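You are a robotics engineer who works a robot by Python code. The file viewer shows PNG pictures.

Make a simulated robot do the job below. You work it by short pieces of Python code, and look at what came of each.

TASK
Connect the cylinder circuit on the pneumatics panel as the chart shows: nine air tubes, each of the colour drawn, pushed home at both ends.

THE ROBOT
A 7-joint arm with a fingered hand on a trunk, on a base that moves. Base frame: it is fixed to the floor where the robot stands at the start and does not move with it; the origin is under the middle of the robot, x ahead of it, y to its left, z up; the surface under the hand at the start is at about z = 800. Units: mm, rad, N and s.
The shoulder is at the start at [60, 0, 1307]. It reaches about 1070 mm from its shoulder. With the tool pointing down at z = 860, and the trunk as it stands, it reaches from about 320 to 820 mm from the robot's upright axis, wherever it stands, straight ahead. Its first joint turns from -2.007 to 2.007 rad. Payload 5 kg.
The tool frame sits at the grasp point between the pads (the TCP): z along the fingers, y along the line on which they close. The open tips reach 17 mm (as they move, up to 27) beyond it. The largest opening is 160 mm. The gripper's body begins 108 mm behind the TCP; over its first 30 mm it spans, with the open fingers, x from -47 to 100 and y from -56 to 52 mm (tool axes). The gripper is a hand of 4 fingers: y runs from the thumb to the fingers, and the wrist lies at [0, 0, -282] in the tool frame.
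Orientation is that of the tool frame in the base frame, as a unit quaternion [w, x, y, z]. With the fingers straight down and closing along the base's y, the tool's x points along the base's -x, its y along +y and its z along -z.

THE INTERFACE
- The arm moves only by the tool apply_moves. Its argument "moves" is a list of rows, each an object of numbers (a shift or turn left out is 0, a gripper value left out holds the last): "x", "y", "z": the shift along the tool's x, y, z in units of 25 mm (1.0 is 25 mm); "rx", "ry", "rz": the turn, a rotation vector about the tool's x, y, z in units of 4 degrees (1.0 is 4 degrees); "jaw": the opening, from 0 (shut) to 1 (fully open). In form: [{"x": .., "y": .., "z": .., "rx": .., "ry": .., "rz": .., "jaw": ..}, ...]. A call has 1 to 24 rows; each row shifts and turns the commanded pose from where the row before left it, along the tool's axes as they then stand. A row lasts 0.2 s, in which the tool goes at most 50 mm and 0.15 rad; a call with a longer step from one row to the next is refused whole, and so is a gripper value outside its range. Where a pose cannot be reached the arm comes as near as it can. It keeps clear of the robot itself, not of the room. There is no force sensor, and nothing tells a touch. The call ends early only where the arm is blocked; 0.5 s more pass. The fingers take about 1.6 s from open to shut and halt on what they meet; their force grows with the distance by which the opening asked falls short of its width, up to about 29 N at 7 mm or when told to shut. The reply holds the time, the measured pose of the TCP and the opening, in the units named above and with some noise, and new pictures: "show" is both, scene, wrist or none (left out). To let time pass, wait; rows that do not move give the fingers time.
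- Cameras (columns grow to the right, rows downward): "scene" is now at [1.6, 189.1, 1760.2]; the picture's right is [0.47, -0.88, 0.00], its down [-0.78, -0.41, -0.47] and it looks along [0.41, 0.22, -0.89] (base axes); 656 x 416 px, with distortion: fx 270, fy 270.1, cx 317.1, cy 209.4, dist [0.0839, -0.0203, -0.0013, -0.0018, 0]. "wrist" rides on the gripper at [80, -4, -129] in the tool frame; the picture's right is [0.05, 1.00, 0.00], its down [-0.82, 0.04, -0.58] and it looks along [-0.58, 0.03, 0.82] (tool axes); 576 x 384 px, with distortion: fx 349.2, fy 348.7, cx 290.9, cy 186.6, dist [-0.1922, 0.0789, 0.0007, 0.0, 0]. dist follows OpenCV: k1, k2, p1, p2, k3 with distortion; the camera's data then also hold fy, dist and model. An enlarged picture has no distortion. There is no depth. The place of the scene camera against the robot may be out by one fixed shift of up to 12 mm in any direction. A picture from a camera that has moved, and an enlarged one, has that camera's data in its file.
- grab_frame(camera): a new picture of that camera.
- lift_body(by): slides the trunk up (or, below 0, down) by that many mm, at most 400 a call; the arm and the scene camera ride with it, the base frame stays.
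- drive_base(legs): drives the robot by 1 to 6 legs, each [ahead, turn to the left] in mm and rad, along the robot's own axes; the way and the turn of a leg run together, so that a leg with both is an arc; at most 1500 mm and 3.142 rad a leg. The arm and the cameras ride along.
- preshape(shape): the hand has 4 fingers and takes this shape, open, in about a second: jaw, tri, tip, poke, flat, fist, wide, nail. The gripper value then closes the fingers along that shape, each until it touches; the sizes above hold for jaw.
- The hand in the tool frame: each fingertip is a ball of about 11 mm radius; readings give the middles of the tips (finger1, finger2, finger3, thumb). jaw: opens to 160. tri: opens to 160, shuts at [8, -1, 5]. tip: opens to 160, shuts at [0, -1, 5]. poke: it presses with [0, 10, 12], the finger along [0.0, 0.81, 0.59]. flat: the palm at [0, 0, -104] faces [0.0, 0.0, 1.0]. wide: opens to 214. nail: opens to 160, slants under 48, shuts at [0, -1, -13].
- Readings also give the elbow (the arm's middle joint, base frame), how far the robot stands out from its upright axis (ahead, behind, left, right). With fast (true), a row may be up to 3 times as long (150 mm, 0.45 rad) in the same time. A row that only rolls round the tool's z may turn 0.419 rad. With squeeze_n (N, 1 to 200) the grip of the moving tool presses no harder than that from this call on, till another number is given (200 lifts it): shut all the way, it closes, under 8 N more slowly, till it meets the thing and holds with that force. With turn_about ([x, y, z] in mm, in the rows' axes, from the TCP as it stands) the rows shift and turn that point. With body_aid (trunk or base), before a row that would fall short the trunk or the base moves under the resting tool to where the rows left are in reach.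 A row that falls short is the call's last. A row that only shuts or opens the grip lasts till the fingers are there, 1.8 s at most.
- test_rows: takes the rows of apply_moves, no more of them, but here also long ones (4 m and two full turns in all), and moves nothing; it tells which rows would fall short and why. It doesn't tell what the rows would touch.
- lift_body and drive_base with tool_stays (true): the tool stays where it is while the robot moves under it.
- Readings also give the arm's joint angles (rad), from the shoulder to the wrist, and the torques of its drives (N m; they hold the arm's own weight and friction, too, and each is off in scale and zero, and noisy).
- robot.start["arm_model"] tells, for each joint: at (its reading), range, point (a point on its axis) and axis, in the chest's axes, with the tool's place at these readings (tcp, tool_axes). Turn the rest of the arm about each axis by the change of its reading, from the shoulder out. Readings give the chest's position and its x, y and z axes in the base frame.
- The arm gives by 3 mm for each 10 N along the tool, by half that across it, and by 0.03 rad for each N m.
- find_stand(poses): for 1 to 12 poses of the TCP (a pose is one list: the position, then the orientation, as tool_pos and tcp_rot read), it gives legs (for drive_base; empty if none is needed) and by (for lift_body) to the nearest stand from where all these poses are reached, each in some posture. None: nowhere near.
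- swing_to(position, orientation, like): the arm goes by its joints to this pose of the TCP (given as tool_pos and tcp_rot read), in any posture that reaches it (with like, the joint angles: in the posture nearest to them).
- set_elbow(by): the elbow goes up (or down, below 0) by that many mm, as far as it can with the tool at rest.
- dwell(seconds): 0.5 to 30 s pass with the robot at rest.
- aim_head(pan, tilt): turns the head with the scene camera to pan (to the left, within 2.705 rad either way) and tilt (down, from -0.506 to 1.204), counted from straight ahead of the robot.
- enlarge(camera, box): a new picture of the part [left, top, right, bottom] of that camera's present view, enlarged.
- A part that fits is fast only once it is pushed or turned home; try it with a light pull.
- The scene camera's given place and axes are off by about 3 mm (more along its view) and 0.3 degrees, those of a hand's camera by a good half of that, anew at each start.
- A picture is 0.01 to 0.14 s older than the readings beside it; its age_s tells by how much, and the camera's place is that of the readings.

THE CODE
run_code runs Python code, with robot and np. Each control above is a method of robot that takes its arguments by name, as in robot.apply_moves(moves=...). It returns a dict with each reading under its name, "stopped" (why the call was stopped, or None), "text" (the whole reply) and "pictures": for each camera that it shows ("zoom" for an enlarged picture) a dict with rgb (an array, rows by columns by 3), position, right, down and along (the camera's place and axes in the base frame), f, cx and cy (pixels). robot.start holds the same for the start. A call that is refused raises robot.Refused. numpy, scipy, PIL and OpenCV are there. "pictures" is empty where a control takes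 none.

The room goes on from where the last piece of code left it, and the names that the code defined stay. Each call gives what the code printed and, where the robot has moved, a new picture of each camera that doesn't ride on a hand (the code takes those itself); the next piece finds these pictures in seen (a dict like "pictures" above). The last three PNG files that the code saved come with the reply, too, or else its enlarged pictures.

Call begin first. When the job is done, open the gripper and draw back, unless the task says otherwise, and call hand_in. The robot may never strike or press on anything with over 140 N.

Request:
begin()

```text
The code runs in /workdir/runs/start0.
time: 0.0
tool_pos: [467.9, -236.8, 1273.0]
tcp_rot: [0.0, 0.0, 1.0, 0.001]
width: 160.2
shape: jaw
fingertips: [[29.4, 89.9, 7.0], [-0.9, 90.5, 6.4], [-29.7, 90.2, 7.1], [-0.1, -91.6, 3.8]]
joint angles: [0.585, 0.154, 0.063, 1.85, -0.389, 1.344, -2.468]
joint torques: [0.06, -17.1, 0.73, -11.49, 0.16, 0.09, 0.07]
elbow: [144.6, -53.0, 1681.4]
trunk travel left (down, up): [-916.0, 74.0]
robot x, y, heading: [1.9, 0.7, -0.001]
stands out: [534.0, 302.0, 345.0, 345.0]
chest position: [0.2, 0.0, 1306.6]
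chest axes: [[1.0, 0.0, 0.0], [0.0, 1.0, 0.0], [0.0, 0.0, 1.0]]
head pan, tilt: [0.485, 1.087]
at 0 s; pictures: scene
```

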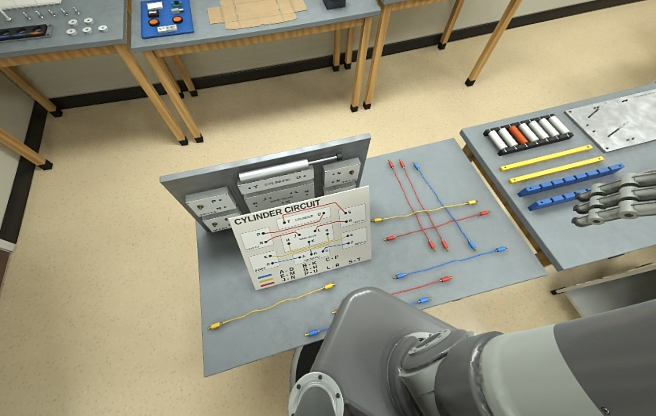

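```python
import json
print({k:v for k,v in robot.start.items() if k not in('pictures','text')})
from PIL import Image
def save(p,name):
    Image.fromarray(p['rgb']).save(name)
def pinfo(p):
    return {k:(np.round(v,4).tolist() if k!='rgb' and not isinstance(v,str) else (v if k!='rgb' else v.shape)) for k,v in p.items()}
print(pinfo(robot.start['pictures']['scene']))
r=robot.enlarge(camera='scene',box=[220,175,380,300]); save(r['pictures']['zoom'],'a.png'); print(pinfo(r['pictures']['zoom']))
r=robot.enlarge(camera='scene',box=[150,125,390,250]); save(r['pictures']['zoom'],'b.png')
r=robot.enlarge(camera='scene',box=[290,130,550,340]); save(r['pictures']['zoom'],'c.png')
```

```text
{'stopped': None, 'time': 0.0, 'tool_pos': [467.9, -236.8, 1273.0], 'tcp_rot': [0.0, 0.0, 1.0, 0.001], 'width': 160.2, 'shape': 'jaw', 'fingertips': [[29.4, 89.9, 7.0], [-0.9, 90.5, 6.4], [-29.7, 90.2, 7.1], [-0.1, -91.6, 3.8]], 'joint angles': [0.585, 0.154, 0.063, 1.85, -0.389, 1.344, -2.468], 'joint torques': [0.06, -17.1, 0.73, -11.49, 0.16, 0.09, 0.07], 'elbow': [144.6, -53.0, 1681.4], 'trunk travel left (down, up)': [-916.0, 74.0], 'robot x, y, heading': [1.9, 0.7, -0.001], 'stands out': [534.0, 302.0, 345.0, 345.0], 'chest position': [0.2, 0.0, 1306.6], 'chest axes': [[1.0, 0.0, 0.0], [0.0, 1.0, 0.0], [0.0, 0.0, 1.0]], 'head pan, tilt': [0.485, 1.087], 'arm_model': {'at': [0.58416, 0.15341, 0.06213, 1.85005, -0.38903, 1.34355, -2.46772], 'range': [[-1.95477, 1.95477], [-0.31416, 2.70526], [-2.56563, 2.56563], [0.03491, 2.56563], [-2.86234, 2.86234], [-2.86234, 2.86234], [-3.00197, 3.00197]], 'point': [[60.0, 0.0, -99.9], [60.0, 0.0, 0.1], [74.7, -9.8, 114.8], [143.2, -52.1, 376.4], [256.6, -117.2, 359.6], [467.4, -237.5, 247.5], [467.4, -237.5, 177.5]], 'axis': [[0.0, 0.0, -1.0], [0.5515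, 0.8342, 0.0], [0.1275, -0.0843, 0.9883], [0.4992, 0.8664, 0.0095], [0.7887, -0.4498, -0.4191], [0.6766, 0.5404, -0.5001], [0.0, 0.0, -1.0]], 'slides': [False, False, False, False, False, False, False], 'tcp': [467.4, -237.5, -34.2], 'tool_axes': [[-1.0, -0.0001, 0.0], [-0.0001, 1.0, 0.0], [0.0, 0.0, -1.0]]}}
{'position': [1.6, 189.1, 1760.2], 'right': [0.4671, -0.8842, 0.0], 'down': [-0.7827, -0.4134, -0.4653], 'along': [0.4115, 0.2173, -0.8851], 'f': 270.0, 'cx': 317.1, 'cy': 209.4, 'fy': 270.1, 'dist': [0.0839, -0.0203, -0.0013, -0.0018, 0.0], 'model': 'radial', 'age_s': 0.021, 'rgb': (416, 656, 3)}
{'position': [1.6, 189.1, 1760.2], 'right': [0.4671, -0.8842, 0.0], 'down': [-0.7827, -0.4134, -0.4653], 'along': [0.4115, 0.2173, -0.8851], 'f': 909.5, 'cx': 383.9, 'cy': 115.5, 'age_s': 0.021, 'rgb': (418, 656, 3)}
at 0 s; pictures: a.png, b.png, c.png
```

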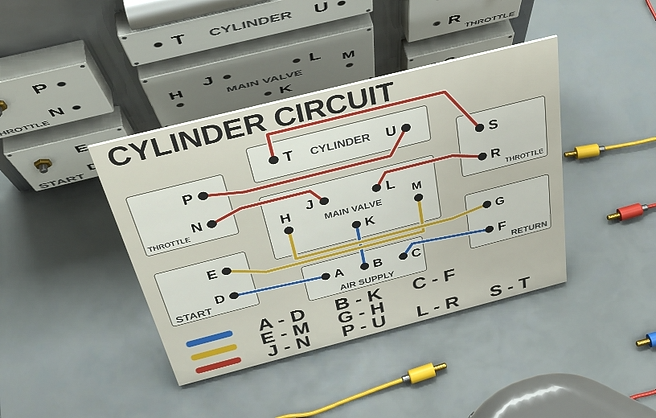

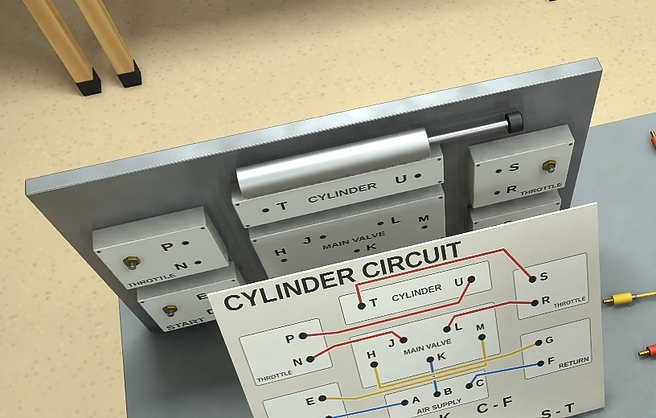

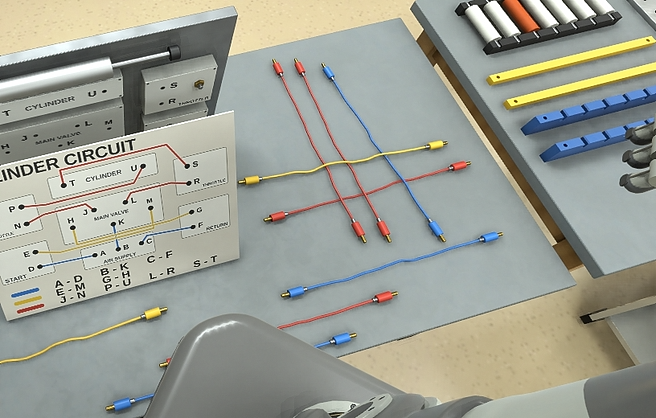

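```python
import cv2
from scipy.spatial.transform import Rotation as Rot
def ray(p,u,v):
    fy=p.get('fy',p['f'])
    if 'dist' in p and p['dist'] is not None:
        K=np.array([[p['f'],0,p['cx']],[0,fy,p['cy']],[0,0,1.]])
        x,y=cv2.undistortPointsIter(np.array([[[u,v]]],float),K,np.array(p['dist'],float),None,None,(3,50,1e-9))[0,0]
    else:
        x,y=(u-p['cx'])/p['f'],(v-p['cy'])/fy
    d=x*np.array(p['right'])+y*np.array(p['down'])+np.array(p['along'])
    return np.array(p['position'],float),d/np.linalg.norm(d)
def atz(p,u,v,z):
    o,d=ray(p,u,v); return o+d*(z-o[2])/d[2]
def proj(p,X):
    X=np.atleast_2d(np.array(X,float))-np.array(p['position'])
    c=np.stack([X@np.array(p['right']),X@np.array(p['down']),X@np.array(p['along'])],1)
    K=np.array([[p['f'],0,p['cx']],[0,p.get('fy',p['f']),p['cy']],[0,0,1.]])
    d=np.array(p['dist'],float) if p.get('dist') is not None else np.zeros(5)
    return cv2.projectPoints(c,np.zeros(3),np.zeros(3),K,d)[0][:,0]
p0=robot.start['pictures']['scene']
np.set_printoptions(precision=1,suppress=True,linewidth=150)
for n,(u,v) in dict(t1=(204,377),t2=(547,275),t3=(454,138),t4=(197,225),chl=(255,291),chr=(372,260),pl=(210,233),y1=(214,326),y2=(330,286),r1=(391,163),r2=(432,246)).items():
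    print(n,atz(p0,u,v,800))
print(robot.start['text'])
r=robot.grab_frame(camera='wrist'); save(r['pictures']['wrist'],'a.png'); print(pinfo(r['pictures']['wrist']))
```

```text
t1 [-200.5  458.1  800. ]
t2 [ 591.  -390.5  800. ]
t3 [1062.3   45.1  800. ]
t4 [173.  800.2 800. ]
chl [ 68.6 465.3 800. ]
chr [357.4 150.8 800. ]
pl [169.  736.2 800. ]
y1 [-80.4 519.4 800. ]
y2 [202.8 244.4 800. ]
r1 [802.  245.6 800. ]
r2 [511.3 -23.3 800. ]
time: 0.0
tool_pos: [467.9, -236.8, 1273.0]
tcp_rot: [0.0, 0.0, 1.0, 0.001]
width: 160.2
shape: jaw
fingertips: [[29.4, 89.9, 7.0], [-0.9, 90.5, 6.4], [-29.7, 90.2, 7.1], [-0.1, -91.6, 3.8]]
joint angles: [0.585, 0.154, 0.063, 1.85, -0.389, 1.344, -2.468]
joint torques: [0.06, -17.1, 0.73, -11.49, 0.16, 0.09, 0.07]
elbow: [144.6, -53.0, 1681.4]
trunk travel left (down, up): [-916.0, 74.0]
robot x, y, heading: [1.9, 0.7, -0.001]
stands out: [534.0, 302.0, 345.0, 345.0]
chest position: [0.2, 0.0, 1306.6]
chest axes: [[1.0, 0.0, 0.0], [0.0, 1.0, 0.0], [0.0, 0.0, 1.0]]
head pan, tilt: [0.485, 1.087]
{'position': [388.0, -243.1, 1403.2], 'right': [-0.0514, 0.9987, 0.0006], 'down': [0.8151, 0.0416, 0.5778], 'along': [0.577, 0.0302, -0.8162], 'f': 349.2, 'cx': 290.9, 'cy': 186.6, 'fy': 348.7, 'dist': [-0.1922, 0.0789, 0.0007, 0.0, 0.0], 'model': 'radial', 'age_s': 0.028, 'rgb': (384, 576, 3)}
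at 0 s; pictures: a.png
```

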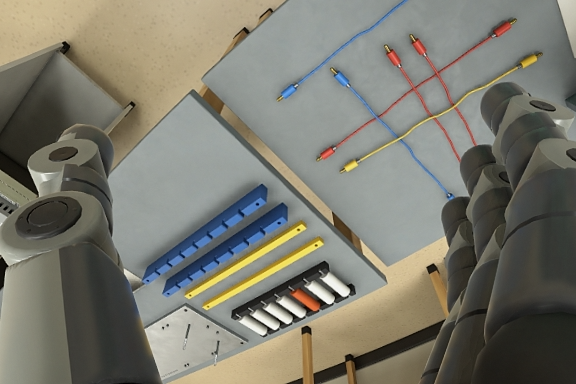

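```python
r=robot.aim_head(pan=0.9,tilt=1.0); pA=r['pictures']['scene']; save(pA,'a.png'); print(pinfo(pA))
r=robot.aim_head(pan=-0.9,tilt=1.0); pB=r['pictures']['scene']; save(pB,'b.png'); print(pinfo(pB))
r=robot.aim_head(pan=2.5,tilt=1.0); pC=r['pictures']['scene']; save(pC,'c.png'); print(pinfo(pC))
r=robot.aim_head(pan=-2.5,tilt=1.0); pD=r['pictures']['scene']; print(pinfo(pD))
print(r['text'])
```

```text
{'position': [-12.6, 216.2, 1766.5], 'right': [0.783, -0.6221, 0.0], 'down': [-0.5237, -0.6591, -0.5398], 'along': [0.3358, 0.4227, -0.8418], 'f': 270.0, 'cx': 317.1, 'cy': 209.4, 'fy': 270.1, 'dist': [0.0839, -0.0203, -0.0013, -0.0018, 0.0], 'model': 'radial', 'age_s': 0.038, 'rgb': (416, 656, 3)}
{'position': [-12.7, 96.9, 1766.5], 'right': [-0.7837, -0.6212, 0.0], 'down': [-0.5228, 0.6596, -0.5399], 'along': [0.3354, -0.4232, -0.8417], 'f': 270.0, 'cx': 317.1, 'cy': 209.4, 'fy': 270.1, 'dist': [0.0839, -0.0203, -0.0013, -0.0018, 0.0], 'model': 'radial', 'age_s': 0.044, 'rgb': (416, 656, 3)}
{'position': [-120.9, 202.3, 1766.6], 'right': [0.5998, 0.8001, 0.0], 'down': [0.6733, -0.5047, -0.5403], 'along': [-0.4323, 0.3241, -0.8415], 'f': 270.0, 'cx': 317.1, 'cy': 209.4, 'fy': 270.1, 'dist': [0.0839, -0.0203, -0.0013, -0.0018, 0.0], 'model': 'radial', 'age_s': 0.023, 'rgb': (416, 656, 3)}
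{'position': [-120.9, 110.9, 1766.6], 'right': [-0.5997, 0.8002, 0.0], 'down': [0.6731, 0.5044, -0.5408], 'along': [-0.4328, -0.3243, -0.8412], 'f': 270.0, 'cx': 317.1, 'cy': 209.4, 'fy': 270.1, 'dist': [0.0839, -0.0203, -0.0013, -0.0018, 0.0], 'model': 'radial', 'age_s': 0.031, 'rgb': (416, 656, 3)}
time: 11.1
tool_pos: [467.9, -236.9, 1273.0]
tcp_rot: [0.0, 0.0, 1.0, 0.001]
width: 160.2
shape: jaw
fingertips: [[29.4, 89.9, 7.0], [-0.9, 90.5, 6.4], [-29.7, 90.2, 7.1], [-0.1, -91.6, 3.8]]
joint angles: [0.585, 0.154, 0.063, 1.85, -0.389, 1.344, -2.468]
joint torques: [0.09, -17.22, 0.75, -11.44, 0.13, 0.08, 0.08]
elbow: [144.6, -53.0, 1681.4]
trunk travel left (down, up): [-916.0, 74.0]
robot x, y, heading: [1.9, 0.7, -0.001]
stands out: [534.0, 302.0, 345.0, 346.0]
chest position: [0.3, 0.0, 1306.6]
chest axes: [[1.0, 0.0, 0.0], [0.0, 1.0, 0.0], [0.0, 0.0, 1.0]]
head pan, tilt: [-2.499, 1.0]
at 11 s; pictures: scene, a.png, b.png, c.png
```

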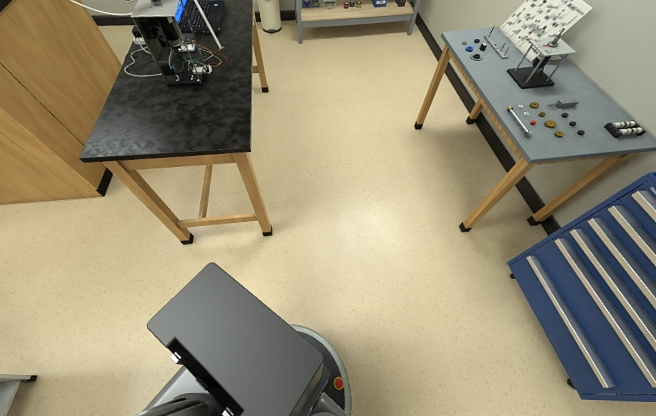

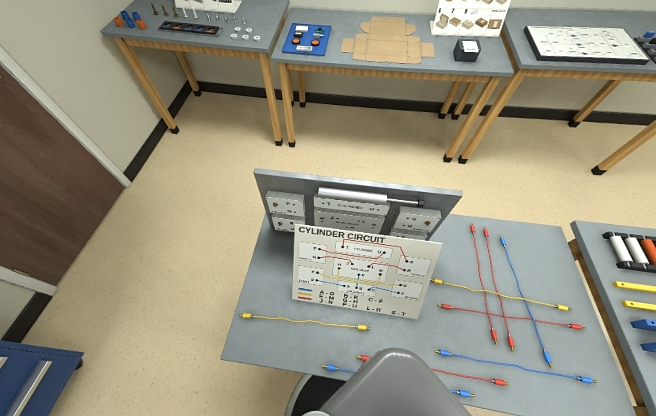

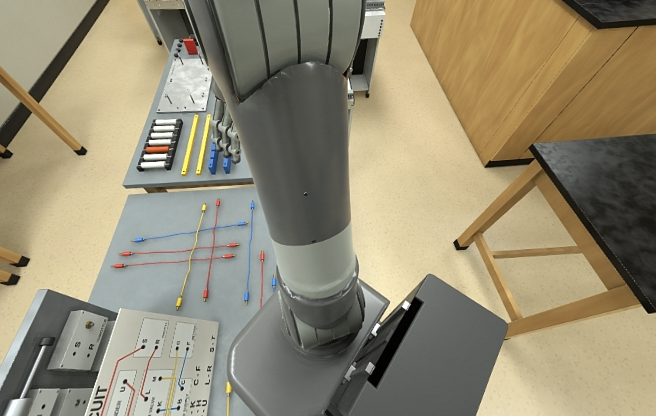

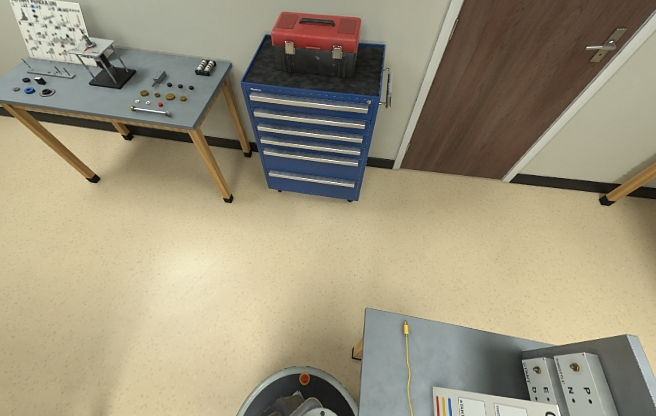

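```python
def tri(obs):
    A=np.zeros((3,3));b=np.zeros(3);rs=[]
    for p,u,v in obs:
        o,d=ray(p,u,v);M=np.eye(3)-np.outer(d,d);A+=M;b+=M@o;rs.append((o,d))
    X=np.linalg.solve(A,b)
    return X,[round(float(np.linalg.norm(np.cross(X-o,d))),1) for o,d in rs]
pw0=r0w=robot.grab_frame(camera='wrist')['pictures']['wrist']
print('tablecorner FR',tri([(p0,547,275),(pw0,201,80)]))
print('tablecorner FL',tri([(p0,204,377),(pA,220,359),(pC,365,308)]))
print('blue plug',tri([(p0,501,249),(pw0,288,92)]))
print('chart TR',tri([(p0,368,185),(pA,442,243),(pB,120,309)]))
print('chart BR',tri([(p0,372,260),(pA,417,320),(pB,219,321)]))
print('chart BL',tri([(p0,255,291),(pA,292,299),(pC,433,388)]))
print('panel TL',tri([(p0,160,178),(pA,254,169),(pC,636,335)]))
print('panel TR',tri([(p0,370,134),(pA,462,191),(pB,39,289)]))
```

```text
tablecorner FR (array([ 591.5, -392.9,  797.3]), [1.4, 1.4])
tablecorner FL (array([-197.9,  458.3,  810.3]), [3.0, 1.6, 4.4])
blue plug (array([ 603.6, -235.5,  814.7]), [2.8, 2.8])
chart TR (array([ 459. ,  260.1, 1078.7]), [2.6, 3.6, 6.1])
chart BR (array([349.6, 153.7, 821.1]), [2.1, 4.0, 3.5])
chart BL (array([ 66.2, 451. , 863.4]), [4.2, 2.9, 5.4])
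panel TL (array([ 174. ,  752.9, 1154.5]), [6.0, 2.0, 7.9])
panel TR (array([ 577.7,  319.5, 1153.4]), [2.2, 4.2, 4.0])
at 11 s; pictures: none, as the robot has not moved
```

```python
r=robot.drive_base(legs=[[-150,0],[0,0.751]])
print(r['text'])
r=robot.aim_head(pan=0.0,tilt=0.85); pA=r['pictures']['scene']; print(pinfo(pA))
r=robot.grab_frame(camera='wrist'); pw=r['pictures']['wrist']; save(pw,'a.png')
```

```text
time: 14.4
tool_pos: [356.2, 137.2, 1273.7]
tcp_rot: [-0.001, -0.361, 0.933, 0.0]
width: 160.2
shape: jaw
fingertips: [[29.9, 89.4, 5.4], [-0.7, 90.7, 5.9], [-30.1, 89.7, 6.2], [-0.1, -91.6, 3.8]]
joint angles: [0.585, 0.154, 0.061, 1.85, -0.389, 1.344, -2.468]
joint torques: [0.33, -17.81, 0.89, -11.33, 0.25, 0.1, 0.01]
elbow: [-7.7, 61.9, 1684.3]
trunk travel left (down, up): [-916.0, 74.0]
robot x, y, heading: [-151.1, -0.3, 0.739]
stands out: [534.0, 302.0, 345.0, 346.0]
chest position: [-151.3, -0.2, 1306.8]
chest axes: [[0.7401, 0.6725, 0.0], [-0.6725, 0.7401, 0.0002], [0.0001, -0.0002, 1.0]]
head pan, tilt: [-2.499, 1.0]
{'position': [-236.3, 133.6, 1778.7], 'right': [0.6722, -0.7404, 0.0], 'down': [-0.5564, -0.5051, -0.6597], 'along': [0.4884, 0.4434, -0.7515], 'f': 270.0, 'cx': 317.1, 'cy': 209.4, 'fy': 270.1, 'dist': [0.0839, -0.0203, -0.0013, -0.0018, 0.0], 'model': 'radial', 'age_s': 0.021, 'rgb': (416, 656, 3)}
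at 17 s; pictures: scene, a.png
```

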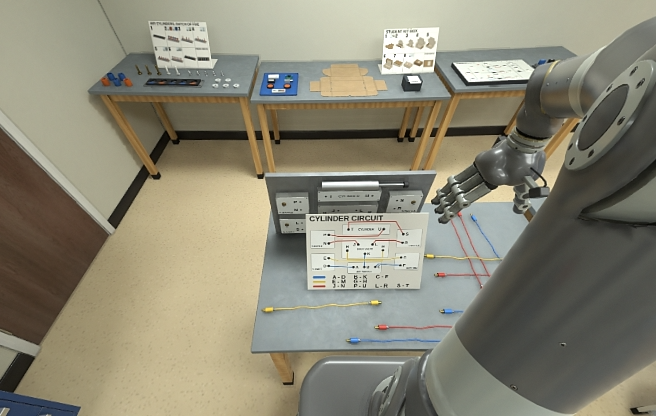

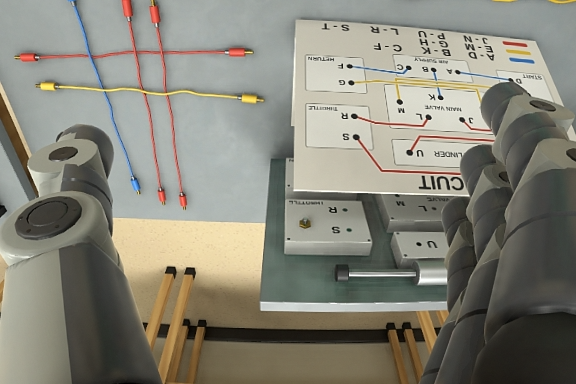

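```python
TH=0.751
def setT(th):
    global RT,TH
    TH=th; RT=Rot.from_euler('z',th).as_matrix()
setT(0.751)
def toT(X): return np.array(X,float)@RT
def toB(X): return np.array(X,float)@RT.T
def q2R(q): return Rot.from_quat([q[1],q[2],q[3],q[0]]).as_matrix()
def R2q(R):
    x,y,z,w=Rot.from_matrix(R).as_quat(); return [float(w),float(x),float(y),float(z)]
for n,(u,v) in dict(tFL=(251,351),tBL=(272,205),chl=(307,290),chr=(421,289)).items():
    print(n,toT(atz(pA,u,v,800)))
print('chart TR',toT(tri([(p0,368,185),(pA,428.5,212.5),(pw,294,191)])[0]))
print('chart BR',toT(tri([(p0,372,260),(pA,421,289),(pw,296,20)])[0]))
print('panel TR',toT(tri([(p0,370,134),(pA,436,171),(pw,260,310)])[0]))
r=robot.enlarge(camera='scene',box=[255,160,455,300]); save(r['pictures']['zoom'],'a.png')
r=robot.enlarge(camera='wrist',box=[240,110,460,320]); save(r['pictures']['zoom'],'b.png')
r=robot.enlarge(camera='scene',box=[140,10,230,80]); save(r['pictures']['zoom'],'c.png')
```

```text
tFL [168.2 469.7 800. ]
tBL [809.  466.5 800. ]
chl [370.3 290.9 800. ]
chr [ 371.1 -140.9  800. ]
chart TR [ 523.2 -132.  1064. ]
chart BR [ 363.2 -133.   813.8]
panel TR [ 649.6 -169.5 1142.5]
at 17 s; pictures: a.png, b.png, c.png
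```

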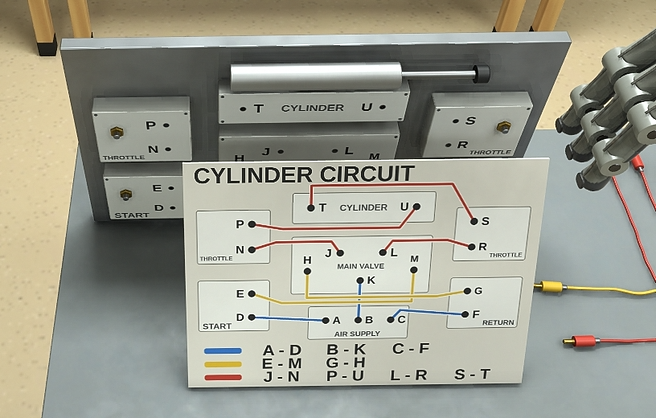

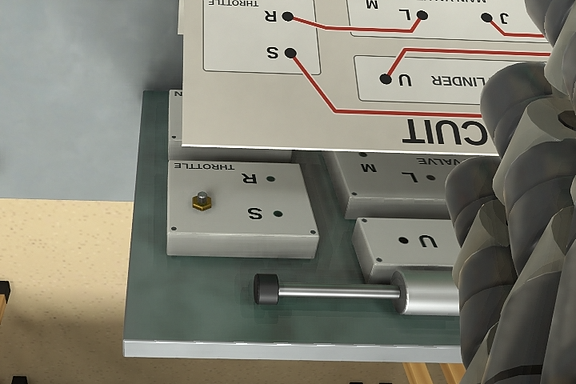

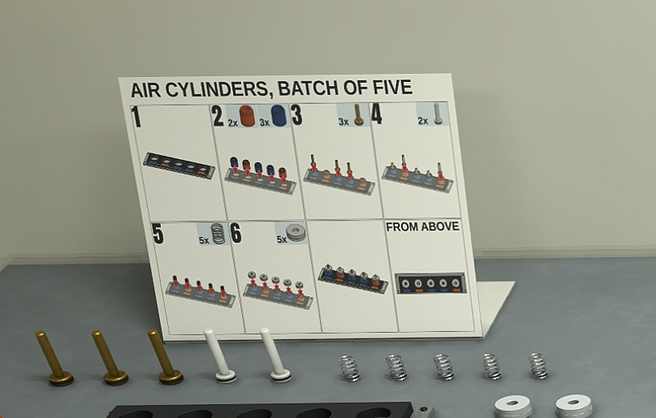

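```python
S={}
def upd(r):
    S['r']=r; S['p']=toT(r['tool_pos']); S['R']=RT.T@q2R(r['tcp_rot']); return r
def state():
    return upd(robot.grab_frame(camera='wrist'))
def mkR(z,xh):
    z=np.array(z,float);z/=np.linalg.norm(z);x=np.array(xh,float);x=x-z*(x@z);x/=np.linalg.norm(x)
    return np.stack([x,np.cross(z,x),z],1)
def rows_between(p0,R0,p1,R1,step=40,astep=0.13,nmin=1):
    p0=np.array(p0,float);p1=np.array(p1,float)
    rv=Rot.from_matrix(R0.T@R1).as_rotvec()
    n=max(nmin,int(np.ceil(np.linalg.norm(p1-p0)/step)),int(np.ceil(np.linalg.norm(rv)/astep)))
    rows=[];R=R0.copy();dR=Rot.from_rotvec(rv/n).as_matrix()
    for i in range(n):
        d=R.T@((p1-p0)/n)/25;w=np.degrees(rv/n)/4
        rows.append(dict(x=float(d[0]),y=float(d[1]),z=float(d[2]),rx=float(w[0]),ry=float(w[1]),rz=float(w[2])));R=R@dR
    return rows
def brief():
    r=S['r'];print('t',r['time'],'T',S['p'],'z',np.round(S['R'][:,2],3).tolist(),'x',np.round(S['R'][:,0],3).tolist(),'w',r['width'],'q',np.round(r['joint angles'],2).tolist(),'stop',r['stopped'])
def run(rows,**kw):
    for i in range(0,len(rows),24):
        r=upd(robot.apply_moves(moves=rows[i:i+24],**kw))
        if r['stopped']: print('STOPPED',r['stopped']);return r
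    return r
def goto(p,R=None,step=40,astep=0.13,**kw):
    R=S['R'] if R is None else R
    return run(rows_between(S['p'],S['R'],p,R,step,astep),**kw)
def test(p,R,p0=None,R0=None):
    rows=rows_between(S['p'] if p0 is None else p0,S['R'] if R0 is None else R0,p,R,step=60,astep=0.2)
    return robot.test_rows(moves=rows[:24])
def camT(p):
    q=dict(p)
    for k in('position','right','down','along'): q[k]=toT(p[k])
    return q
def wrist(name=None,rot=False):
    r=upd(robot.grab_frame(camera='wrist'));p=camT(r['pictures']['wrist'])
    if name: Image.fromarray(p['rgb'][::-1,::-1] if rot else p['rgb']).save(name)
    return p
def zoom(cam,box,name=None,rot=False):
    r=robot.enlarge(camera=cam,box=[int(b) for b in box]);p=camT(r['pictures']['zoom'])
    if name: Image.fromarray(p['rgb'][::-1,::-1] if rot else p['rgb']).save(name)
    return p
state();brief()
a=np.radians(30)
R1=mkR([0,np.sin(a),-np.cos(a)],[0,-1,0])
print(test([480,-400,1150],R1)['text'])
```

```text
Traceback (most recent call last):
  File "code7", line 44, in <module>
    state();brief()
    ~~~~~^^
  File "code7", line 6, in state
    return upd(robot.grab_frame(camera='wrist'))
  File "code7", line 4, in upd
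    S['r']=r; S['p']=toT(r['tool_pos']); S['R']=RT.T@q2R(r['tcp_rot']); return r
                         ~^^^^^^^^^^^^
KeyError: 'tool_pos'
at 17 s; pictures: none, as the robot has not moved
```

```python
def state():
    return upd(robot.dwell(seconds=0.5))
def wrist(name=None,rot=False):
    r=robot.grab_frame(camera='wrist');p=camT(r['pictures']['wrist'])
    if name: Image.fromarray(p['rgb'][::-1,::-1] if rot else p['rgb']).save(name)
    return p
state();brief()
a=np.radians(30)
R1=mkR([0,np.sin(a),-np.cos(a)],[0,-1,0])
print(test([480,-400,1150],R1)['text'])
import time
```

```text
t 17.6 T [ 354.4 -141.  1273.1] z [-0.002, 0.001, -1.0] x [-1.0, 0.014, 0.002] w 160.2 q [0.58, 0.15, 0.06, 1.85, -0.39, 1.34, -2.47] stop None
would fall short: row 5, 6, 7, 8, 9 (row 5: joint 7 at its end (1 is at the shoulder); short by 21.0 mm and 0.122 rad; no clear posture reaches the last pose from here; it does with the base 200.0 mm ahead and 0.0 to the left; it does with the tool turned by [-0.052, -0.489, -0.192] rad about the base axes; with body_aid the robot looks for a place from which the rows are in reach)
fingertips at the last pose, as now bent (base frame): [[574.0, -44.0, 1130.0], [557.0, -25.0, 1145.0], [539.0, -6.0, 1160.0], [690.0, 99.0, 1147.0]]
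at 18 s; pictures: scene
```

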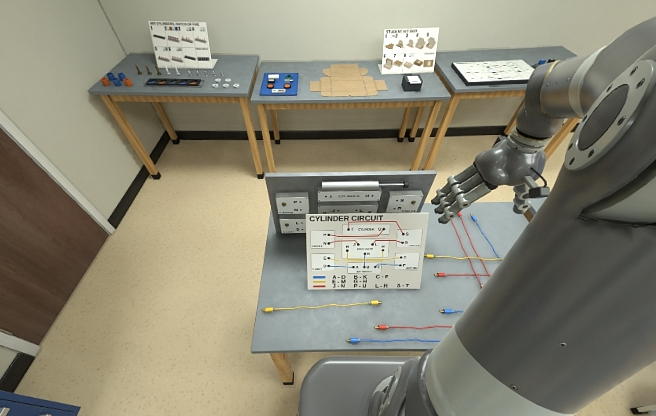

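```python
AM=robot.start['arm_model']
Q0=np.array(AM['at']);QR=np.array(AM['range']);PT=np.array(AM['point']);AX=np.array(AM['axis']);AX/=np.linalg.norm(AX,axis=1)[:,None]
TCP0=np.array(AM['tcp']);TA0=np.array(AM['tool_axes']).T
def rod(a,t):
    K=np.array([[0,-a[2],a[1]],[a[2],0,-a[0]],[-a[1],a[0],0]]);return np.eye(3)+np.sin(t)*K+(1-np.cos(t))*K@K
def fk(q,full=False):
    R=np.eye(3);t=np.zeros(3);ps=[];as_=[]
    for i in range(7):
        ps.append(R@PT[i]+t);as_.append(R@AX[i])
        Ri=rod(AX[i],q[i]-Q0[i]);t=t+R@(PT[i]-Ri@PT[i]);R=R@Ri
    p=R@TCP0+t;Rr=R@TA0
    return (p,Rr,np.array(ps),np.array(as_)) if full else (p,Rr)
def chest():
    r=S['r'];return toT(r['chest position']),RT.T@np.array(r['chest axes']).T
def ik(p,R,q0,ch=None,it=60):
    cp,cR=chest() if ch is None else ch
    p=cR.T@(np.array(p,float)-cp);R=cR.T@R;q=np.array(q0,float)
    for k in range(it):
        pp,RR,ps,as_=fk(q,True)
        e=np.r_[(p-pp)/400,Rot.from_matrix(R@RR.T).as_rotvec()]
        if np.linalg.norm(e)<1e-4:break
        J=np.r_[np.cross(as_,pp-ps).T/400,as_.T]
        dq=J.T@np.linalg.solve(J@J.T+1e-3*np.eye(6),e)
        m=np.abs(dq).max()
        if m>0.3:dq*=0.3/m
        q=np.clip(q+dq,QR[:,0]+0.03,QR[:,1]-0.03)
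    return q,np.linalg.norm(e)
def iks(p,R,ch=None,n=25,seed=0):
    rg=np.random.default_rng(seed);out=[]
    cp,cR=chest() if ch is None else ch
    for i in range(n):
        q0=np.array(S['r']['joint angles']) if i==0 else QR[:,0]+(QR[:,1]-QR[:,0])*(0.15+0.7*rg.random(7))
        q,e=ik(p,R,q0,(cp,cR))
        if e<1e-3:
            el=cR@fk(q,True)[2][3]+cp
            out.append((q,el,np.minimum(q-QR[:,0],QR[:,1]-q).min()))
    return out
cp,cR=chest();pp,RR=fk(S['r']['joint angles']);print(cp,cR@pp+cp,S['p'])
for R_ in [mkR([0,np.sin(a),-np.cos(a)],[0,1,0]),mkR([0,np.sin(a),-np.cos(a)],[0,-1,0]),mkR([.3,.95,-.2],[0,0,1])]:
  for P in ([400,-380,1050],[330,-330,1000]):
    print(P,R_[:,2])
    for q,el,m in sorted(iks(P,R_),key=lambda t:-t[2])[:3]: print('  ',np.round(q,2).tolist(),el,round(m,2))
```

```text
[-110.6  103.4 1306.8] [ 353.7 -140.  1272.3] [ 354.4 -141.  1273.1]
[400, -380, 1050] [ 0.   0.5 -0.9]
   [1.15, 1.39, 0.84, 0.59, -1.18, 2.12, -1.47] [ 128.6 -239.6 1352.2] 0.56
   [1.21, 1.5, 1.26, 0.59, -1.66, 2.24, -1.44] [ 114.9 -249.  1324.1] 0.56
   [0.89, 1.29, -0.14, 0.59, -0.3, 2.11, -1.73] [ 181.9 -201.6 1375.4] 0.56
[330, -330, 1000] [ 0.   0.5 -0.9]
   [0.73, 1.11, -0.44, 1.19, 0.12, 1.74, -1.85] [ 205.8 -154.8 1445.9] 1.12
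   [0.86, 1.07, -0.2, 1.19, -0.04, 1.66, -1.71] [ 174.5 -176.8 1457.1] 1.1
   [0.86, 1.07, -0.19, 1.19, -0.05, 1.65, -1.7] [ 172.5 -178.2 1457.5] 1.09
[400, -380, 1050] [ 0.   0.5 -0.9]
   [0.79, 1.32, -0.48, 0.59, -1.64, -2.19, -0.32] [ 200.9 -187.7 1368.2] 0.56
   [0.74, 1.35, -0.68, 0.59, -1.42, -2.26, -0.32] [ 211.  -180.2 1360.2] 0.56
   [0.79, 1.32, -0.48, 0.59, -0.05, 2.19, 1.28] [ 200.9 -187.7 1368.1] 0.56
[330, -330, 1000] [ 0.   0.5 -0.9]
   [0.79, 1.09, -0.32, 1.19, 0.04, 1.7, 1.37] [ 190.  -166.  1452.7] 1.15
   [0.71, 1.12, -0.47, 1.19, 0.13, 1.75, 1.28] [ 209.3 -152.2 1444. ] 1.11
   [0.64, 1.16, -0.62, 1.19, -1.77, -1.82, -0.81] [ 227.7 -138.6 1431.9] 1.04
[400, -380, 1050] [ 0.3  0.9 -0.2]
[330, -330, 1000] [ 0.3  0.9 -0.2]
at 18 s; pictures: none, as the robot has not moved
```

```python
Rd=lambda x: mkR([0,0,-1],x)
goto([400,-141,1273],Rd([0,1,0]),astep=0.14)
goto([480,-141,1273],Rd([1,0,0]),astep=0.14);brief()
w1=wrist('a.png')
goto([400,-300,1250],Rd([0,-1,0]),astep=0.14);brief()
goto([430,-380,1060],mkR([0.1,np.sin(a),-np.cos(a)],[0,-1,0]));brief()
w2=wrist('b.png',rot=True)
```

```text
t 23.3 T [ 479.  -139.1 1272.6] z [-0.007, 0.003, -1.0] x [1.0, 0.004, -0.007] w 160.2 q [0.18, 0.45, -0.31, 1.46, -0.3, 1.5, 0.6] stop None
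t 26.2 T [ 400.4 -302.8 1250.8] z [0.004, -0.0, -1.0] x [-0.001, -1.0, 0.0] w 160.2 q [0.26, 0.58, -0.69, 1.42, -0.06, 1.51, 1.71] stop None
t 27.8 T [ 428.2 -379.2 1059.6] z [0.097, 0.495, -0.863] x [0.059, -0.869, -0.492] w 160.2 q [0.81, 1.29, -0.4, 0.62, 0.02, 2.09, 1.31] stop None
at 28 s; pictures: scene, a.png, b.png
```

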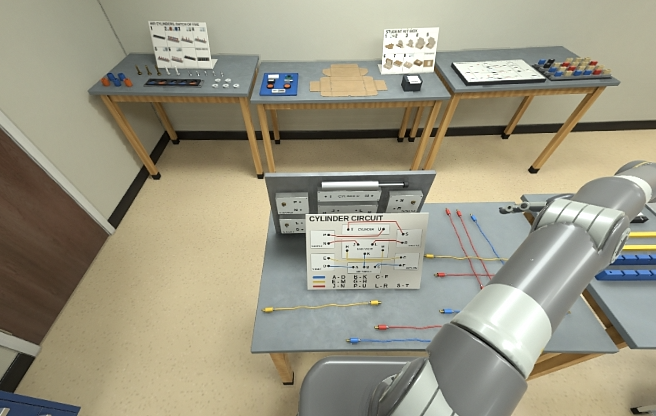

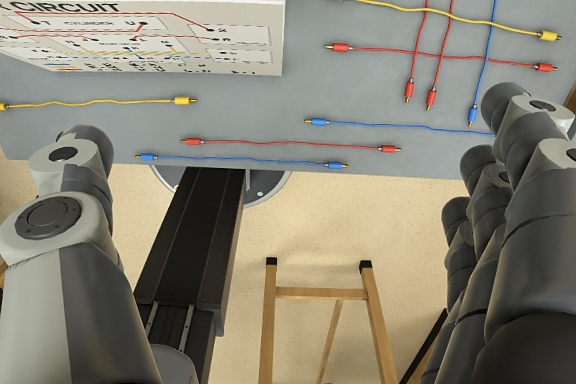

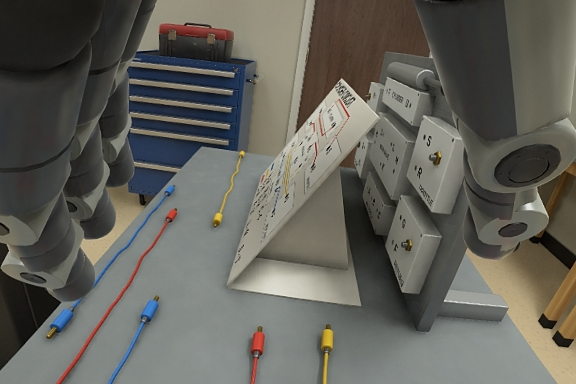

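```python
def rb(b,W=576,H=384): return [W-b[2],H-b[3],W-b[0],H-b[1]]
z1=zoom('wrist',rb([200,60,480,340]),'a.png',rot=True)
z2=zoom('wrist',rb([225,300,351,384]),'b.png',rot=True)
z3=zoom('wrist',rb([340,90,480,300]),'c.png',rot=True)
def at(p,u,v,z): return atz(p,u,v,z)
for n,(u,v) in dict(chBR=(227,287),footR=(361,306),pbase=(417,331),pbase2=(428,332),pfoot=(507,318),brace=(349,269),brace0=(256,257)).items(): print(n,at(w2,575-u,383-v,800))
```

```text
chBR [ 369.9 -133.9  800. ]
footR [ 562.8 -135.2  800. ]
pbase [ 637.4 -174.1  800. ]
pbase2 [ 653.7 -174.   800. ]
pfoot [ 802.3 -129.1  800. ]
brace [554.7 -48.3 800. ]
brace0 [401.4 -51.2 800. ]
at 28 s; pictures: a.png, b.png, c.png
```

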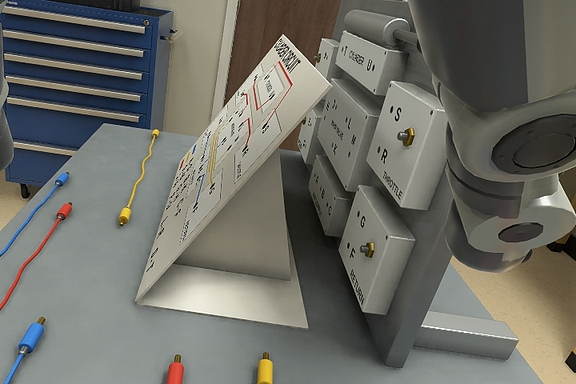

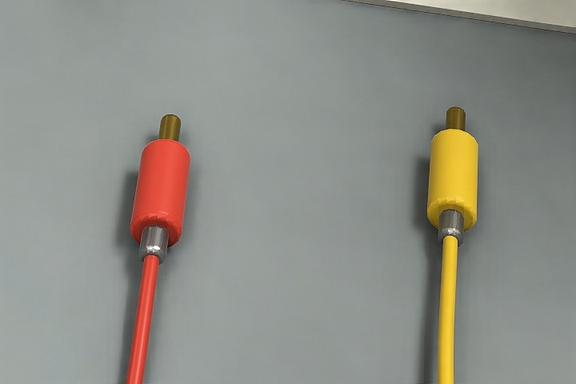

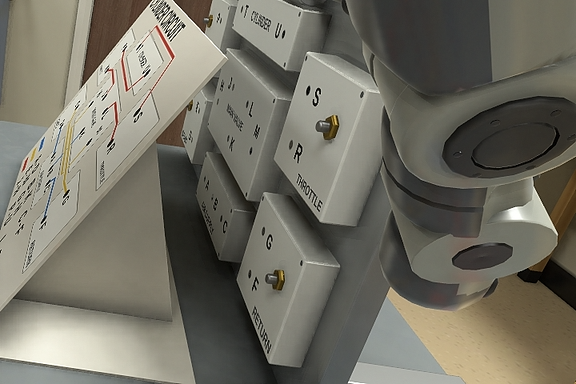

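```python
goto([430,-380,1150],mkR([0.35,0,-0.94],[1,0,0]));brief()
w3=wrist('a.png')
goto([430,-330,1000],mkR([0.57,0,-0.82],[1,0,0]));brief()
w4=wrist('b.png')
goto([330,0,1250],mkR([0.57,0,-0.82],[1,0,0]));brief()
w5=wrist('c.png')
r=upd(robot.aim_head(pan=-0.8,tilt=0.85)); s1=camT(r['pictures']['scene'])
```

```text
t 31.1 T [ 432.1 -380.5 1151.1] z [0.346, -0.007, -0.938] x [0.938, 0.001, 0.346] w 160.2 q [0.82, 0.64, -0.09, 1.5, 0.19, 0.96, 0.14] stop None
t 32.4 T [ 430.3 -329.5 1000.1] z [0.57, 0.002, -0.822] x [0.822, -0.005, 0.569] w 160.2 q [1.24, 0.84, 0.41, 1.82, 0.75, 0.33, -0.31] stop None
t 38.6 T [ 329.1   -1.5 1250.3] z [0.574, 0.006, -0.819] x [0.819, -0.001, 0.574] w 160.2 q [-1.22, 0.99, -2.14, 2.56, 0.96, 1.59, -0.49] stop None
at 40 s; pictures: scene, a.png, b.png, c.png
```

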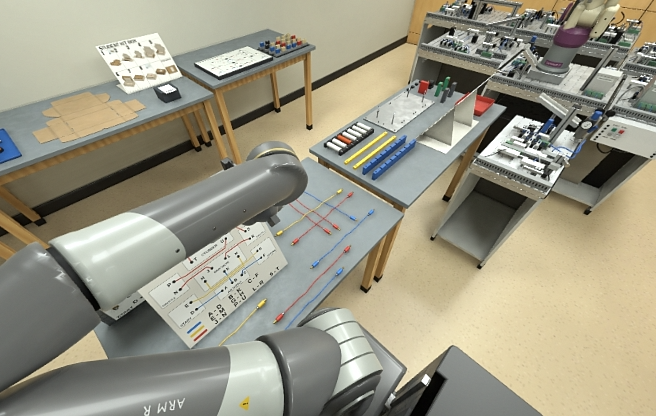

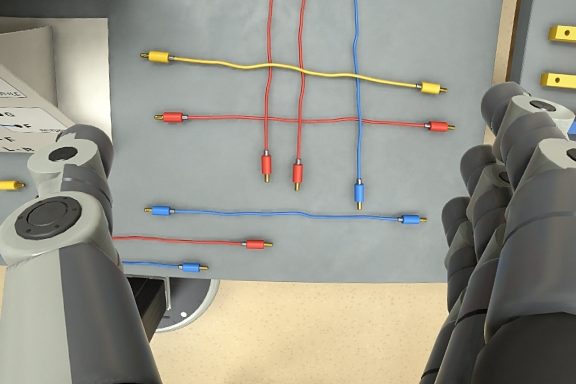

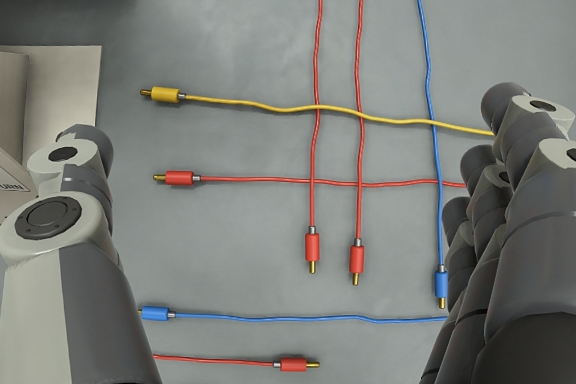

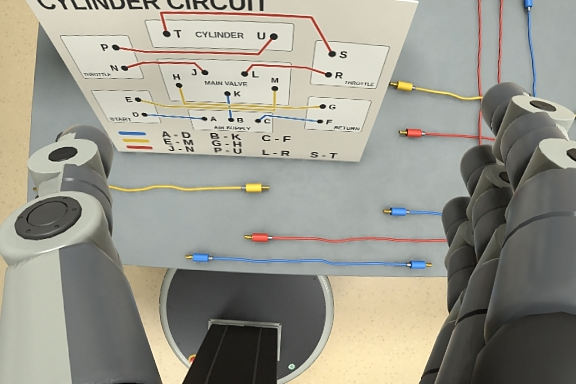

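```python
pw0T=camT(pw0);pAT=camT(pA)
for n,(u,v) in dict(nFL=(192,90),bar1=(265,187),bar2=(143,280),nBL=(388,275),f=(100,190)).items(): print(n,atz(pw0T,u,v,800))
for n,(u,v) in dict(nFL=(408,206),chart_a=(447,150),chart_b=(420,139),chart_c=(470,125),bar=(376,176),bar2=(413,141)).items(): print(n,atz(s1,u,v,800))
for n,(u,v) in dict(y1a=(157,57),y1b=(430,88),r1a=(172,118),r1b=(438,126),r2=(267,165),r3=(297,172),b1=(359,192),b2a=(160,211),b2b=(410,219),r4b=(255,244),b3b=(191,267),edge=(220,280),edge2=(450,284),edgeR=(497,30),foot=(107,19)).items(): print(n,atz(w3,u,v,807 if len(n)<4 else 800))
for n,(u,v) in dict(y2b=(254,188),r4a=(259,237),b3a=(200,258),b3b=(418,264),chBL=(115,152),chBR=(360,161)).items(): print(n,atz(w5,u,v,807 if len(n)<4 else 800))
for n,(u,v) in dict(y2a=(268,309),r2=(449,213),r3=(461,213),b1=(474,218)).items(): print(n,atz(pAT,u,v,807))
z=zoom('scene',[300,60,520,220],'a.png')
```

```text
nFL [ 164.4 -715.9  800. ]
bar1 [ 410.1 -759.8  800. ]
bar2 [  423.5 -1234.6   800. ]
nBL [ 832.6 -705.2  800. ]
f [  174.3 -1052.5   800. ]
nFL [ 177.  -745.1  800. ]
chart_a [  247.  -1282.5   800. ]
chart_b [  417.2 -1277.5   800. ]
chart_c [  263.2 -1620.    800. ]
bar [ 415.7 -818.6  800. ]
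bar2 [  437.6 -1231.1   800. ]
y1a [ 509.4 -201.4  807. ]
y1b [ 484.6 -587.5  807. ]
r1a [ 424.8 -222.1  807. ]
r1b [ 431.  -606.6  807. ]
r2 [ 361.4 -359.2  807. ]
r3 [ 352.7 -402.9  807. ]
b1 [ 326.1 -496.6  807. ]
b2a [ 284.5 -198.1  807. ]
b2b [ 285.5 -582.1  807. ]
r4b [ 236.9 -344.   807. ]
b3b [ 191.9 -242.2  807. ]
edge [ 166.7 -287.1  800. ]
edge2 [ 165.2 -677.4  800. ]
edgeR [ 578.2 -686.3  800. ]
foot [ 563.1 -125.8  800. ]
y2b [314.8  47.9 807. ]
r4a [231.4  35.8 807. ]
b3a [189.4 136.7 807. ]
b3b [ 192.5 -247.5  807. ]
chBL [367.7 302.2 800. ]
chBR [ 370.3 -133.5  800. ]
y2a [298.9 429.3 807. ]
r2 [ 740.  -367.2  807. ]
r3 [ 739.2 -421.2  807. ]
b1 [ 708.6 -467.6  807. ]
at 40 s; pictures: a.png
```

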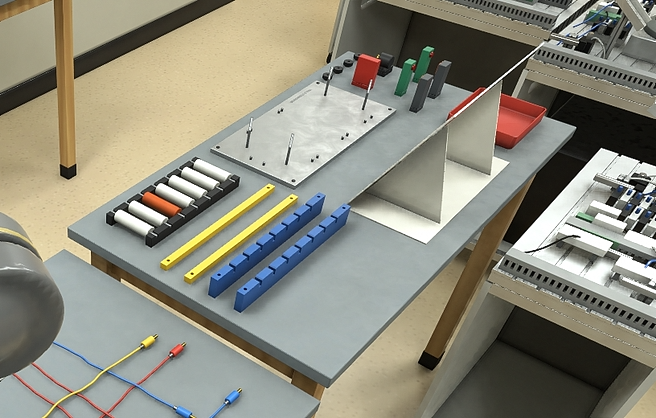

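```python
def tq(p,R): return toB(p).tolist(),R2q(RT@R)
Rv=mkR([0.15,0,-1],[0,-1,0])
for q,el,m in sorted(iks([400,0,1230],Rv),key=lambda t:-t[2])[:6]: print('  ',np.round(q,2).tolist(),el,round(m,2))
goto([420,0,1230],mkR([0.15,0,-1],[1,0,0]));brief();print(toT(S['r']['elbow']))
r=upd(robot.set_elbow(by=300));brief();print(toT(S['r']['elbow']))
```

```text
[-0.87, 1.33, -1.95, 2.07, 0.57, 2.14, 1.12] [ 220.8  358.6 1415.6] 0.5
   [-0.93, 1.18, -1.88, 2.07, 0.6, 1.93, 1.29] [ 195.8  357.6 1465.9] 0.5
   [-0.86, 1.35, -1.96, 2.07, 0.56, 2.18, 1.1] [ 224.4  357.8 1407.9] 0.5
   [-1.01, 0.88, -1.74, 2.07, -1.66, -1.56, -0.64] [ 142.8  327.5 1558.2] 0.5
   [-1.05, 0.47, -1.53, 2.07, -2.17, -1.18, -0.47] [  73.1  233.  1652. ] 0.5
   [-0.83, 0.17, -1.14, 2.07, -0.01, 1.02, 2.41] [  32.4  136.1 1685.9] 0.48
t 41.5 T [ 417.8    2.8 1227.7] z [0.148, -0.01, -0.989] x [0.989, -0.003, 0.148] w 160.2 q [-0.95, 1.05, -1.78, 2.02, 0.61, 1.74, -0.1] stop None
[ 177.9  345.4 1507.4]
t 44.3 T [ 419.5    1.  1227.8] z [0.151, -0.004, -0.989] x [0.989, -0.004, 0.151] w 160.2 q [-0.68, 0.2, -0.98, 2.02, -0.0, 1.02, 0.85] stop None
[  47.1  135.3 1682.1]
at 44 s; pictures: scene
```

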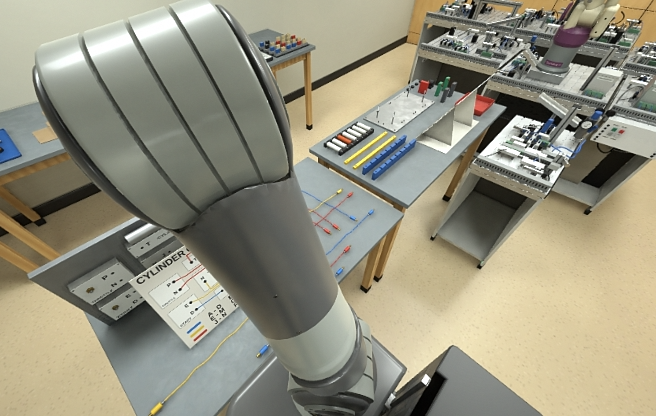

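```python
Rs=mkR([0.6,0.7,-0.35],[0.3,0,1])
sol=iks([520,-50,1300],Rs,n=40)
for q,el,m in sorted(sol,key=lambda t:-t[2])[:8]: print('  ',np.round(q,2).tolist(),el,round(m,2))
goto([450,-200,1300],mkR([0.3,0.1,-1],[1,0,0]));brief();print(toT(S['r']['elbow']))
```

```text
[0.67, 0.48, -0.05, 1.82, 0.82, 1.62, -0.97] [ 113.4  -34.1 1632.8] 0.74
   [0.43, 0.5, -0.35, 1.82, 0.85, 1.77, -1.06] [ 141.3   -3.5 1628.9] 0.74
   [0.27, 0.54, -0.55, 1.82, 0.86, 1.89, -1.12] [ 161.5   17.7 1622.4] 0.74
   [0.23, 0.55, -0.61, 1.82, 0.86, 1.92, -1.14] [ 168.    24.3 1619.7] 0.74
   [0.05, 0.64, -0.85, 1.82, 0.86, 2.12, -1.25] [ 199.1   54.9 1602. ] 0.74
   [0.03, 0.66, -0.89, 1.82, 0.86, 2.15, -1.27] [ 204.6   60.1 1598.1] 0.71
   [1.3, 0.6, 0.76, 1.82, 0.63, 1.24, -0.67] [  37.3 -126.5 1609.6] 0.65
   [1.5, 0.77, 1.07, 1.82, 0.44, 1.05, -0.45] [   0.5 -177.9 1572.5] 0.46
t 45.9 T [ 449.2 -199.6 1299.7] z [0.282, 0.098, -0.954] x [0.959, -0.022, 0.281] w 160.2 q [-0.03, 0.41, -0.88, 1.62, 0.24, 1.41, 0.14] stop None
[ 127.5   71.5 1650. ]
at 46 s; pictures: scene
```

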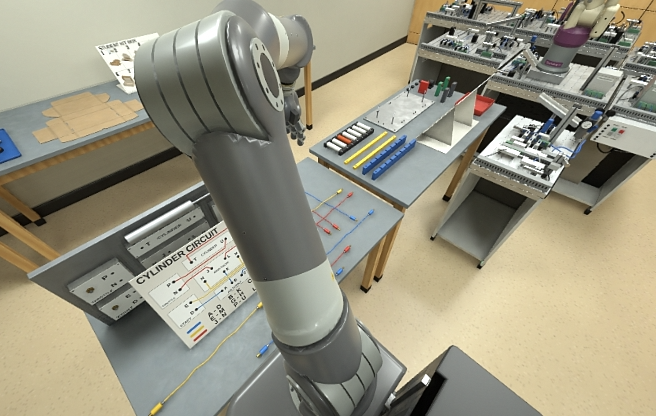

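```python
def swing(p,R,like=None):
    P,q=tq(p,R)
    return upd(robot.swing_to(position=P,orientation=q,like=[float(v) for v in like]) if like is not None else robot.swing_to(position=P,orientation=q))
swing([520,-50,1300],Rs,[1.5, 0.77, 1.07, 1.82, 0.44, 1.05, -0.45]);brief()
def look(P):
    # aim the head at T point P
    cp,cR=chest();hp=cp+cR@np.array([-60,157,450]);d=cR.T@(np.array(P)-hp)
    r=upd(robot.aim_head(pan=float(np.arctan2(d[1],d[0])),tilt=float(min(1.2,np.arctan2(-d[2],np.hypot(d[0],d[1]))))))
    return camT(r['pictures']['scene'])
def scene(): return camT(robot.grab_frame(camera='scene')['pictures']['scene'])
def zoomat(cam,P,half=50,name=None,p=None,asp=1.5):
    p=(scene() if cam=='scene' else wrist()) if p is None else p
    u,v=proj(p,P)[0];H,W=p['rgb'].shape[:2]
    hw=half*asp;u=np.clip(u,hw,W-hw);v=np.clip(v,half,H-half)
    return zoom(cam,[u-hw,v-half,u+hw,v+half],name)
def jaw(mm,n=1,**kw):
    return upd(robot.apply_moves(moves=[dict(jaw=float(np.clip(mm/160,0,1)))]+[dict(x=0)]*(n-1),**kw))
s=look([480,-100,1330])
ims=[];ws=[]
for sh,mm in (('jaw',30),('tip',30),('nail',30),('tri',30)):
    upd(robot.preshape(shape=sh));r=jaw(mm);print(sh,r['width'],r['fingertips'])
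    ims.append(zoomat('scene',[470,-100,1330],60)['rgb']);ws.append(wrist()['rgb'])
def grid(ims,name,nc=2):
    h=max(i.shape[0] for i in ims);w=max(i.shape[1] for i in ims);nr=(len(ims)+nc-1)//nc
    G=np.zeros((h*nr,w*nc,3),np.uint8)
    for k,i in enumerate(ims): G[(k//nc)*h:(k//nc)*h+i.shape[0],(k%nc)*w:(k%nc)*w+i.shape[1]]=i
    Image.fromarray(G).save(name)
grid(ims,'a.png');grid(ws,'b.png')
```

```text
t 51.5 T [ 520.4  -49.7 1300.1] z [0.609, 0.707, -0.359] x [0.394, 0.123, 0.911] w 160.2 q [1.49, 0.75, 1.06, 1.83, 0.45, 1.05, -0.46] stop None
jaw 29.0 [[29.5, 21.6, 5.8], [0.3, 23.0, 5.4], [-30.2, 23.3, 6.6], [0.1, -25.6, 3.5]]
tip 31.0 [[30.2, 123.1, -12.9], [-0.5, 24.9, 6.8], [-29.5, 125.8, -15.1], [0.7, -28.1, 4.5]]
nail 30.6 [[30.1, 120.9, -12.5], [0.0, 24.0, -12.1], [-29.5, 125.8, -15.1], [0.6, -28.8, -13.9]]
tri 30.6 [[29.7, 23.6, 5.9], [0.1, 24.8, 6.2], [-30.0, 124.4, -14.5], [0.1, -27.4, 3.6]]
at 68 s; pictures: scene, a.png, b.png
```

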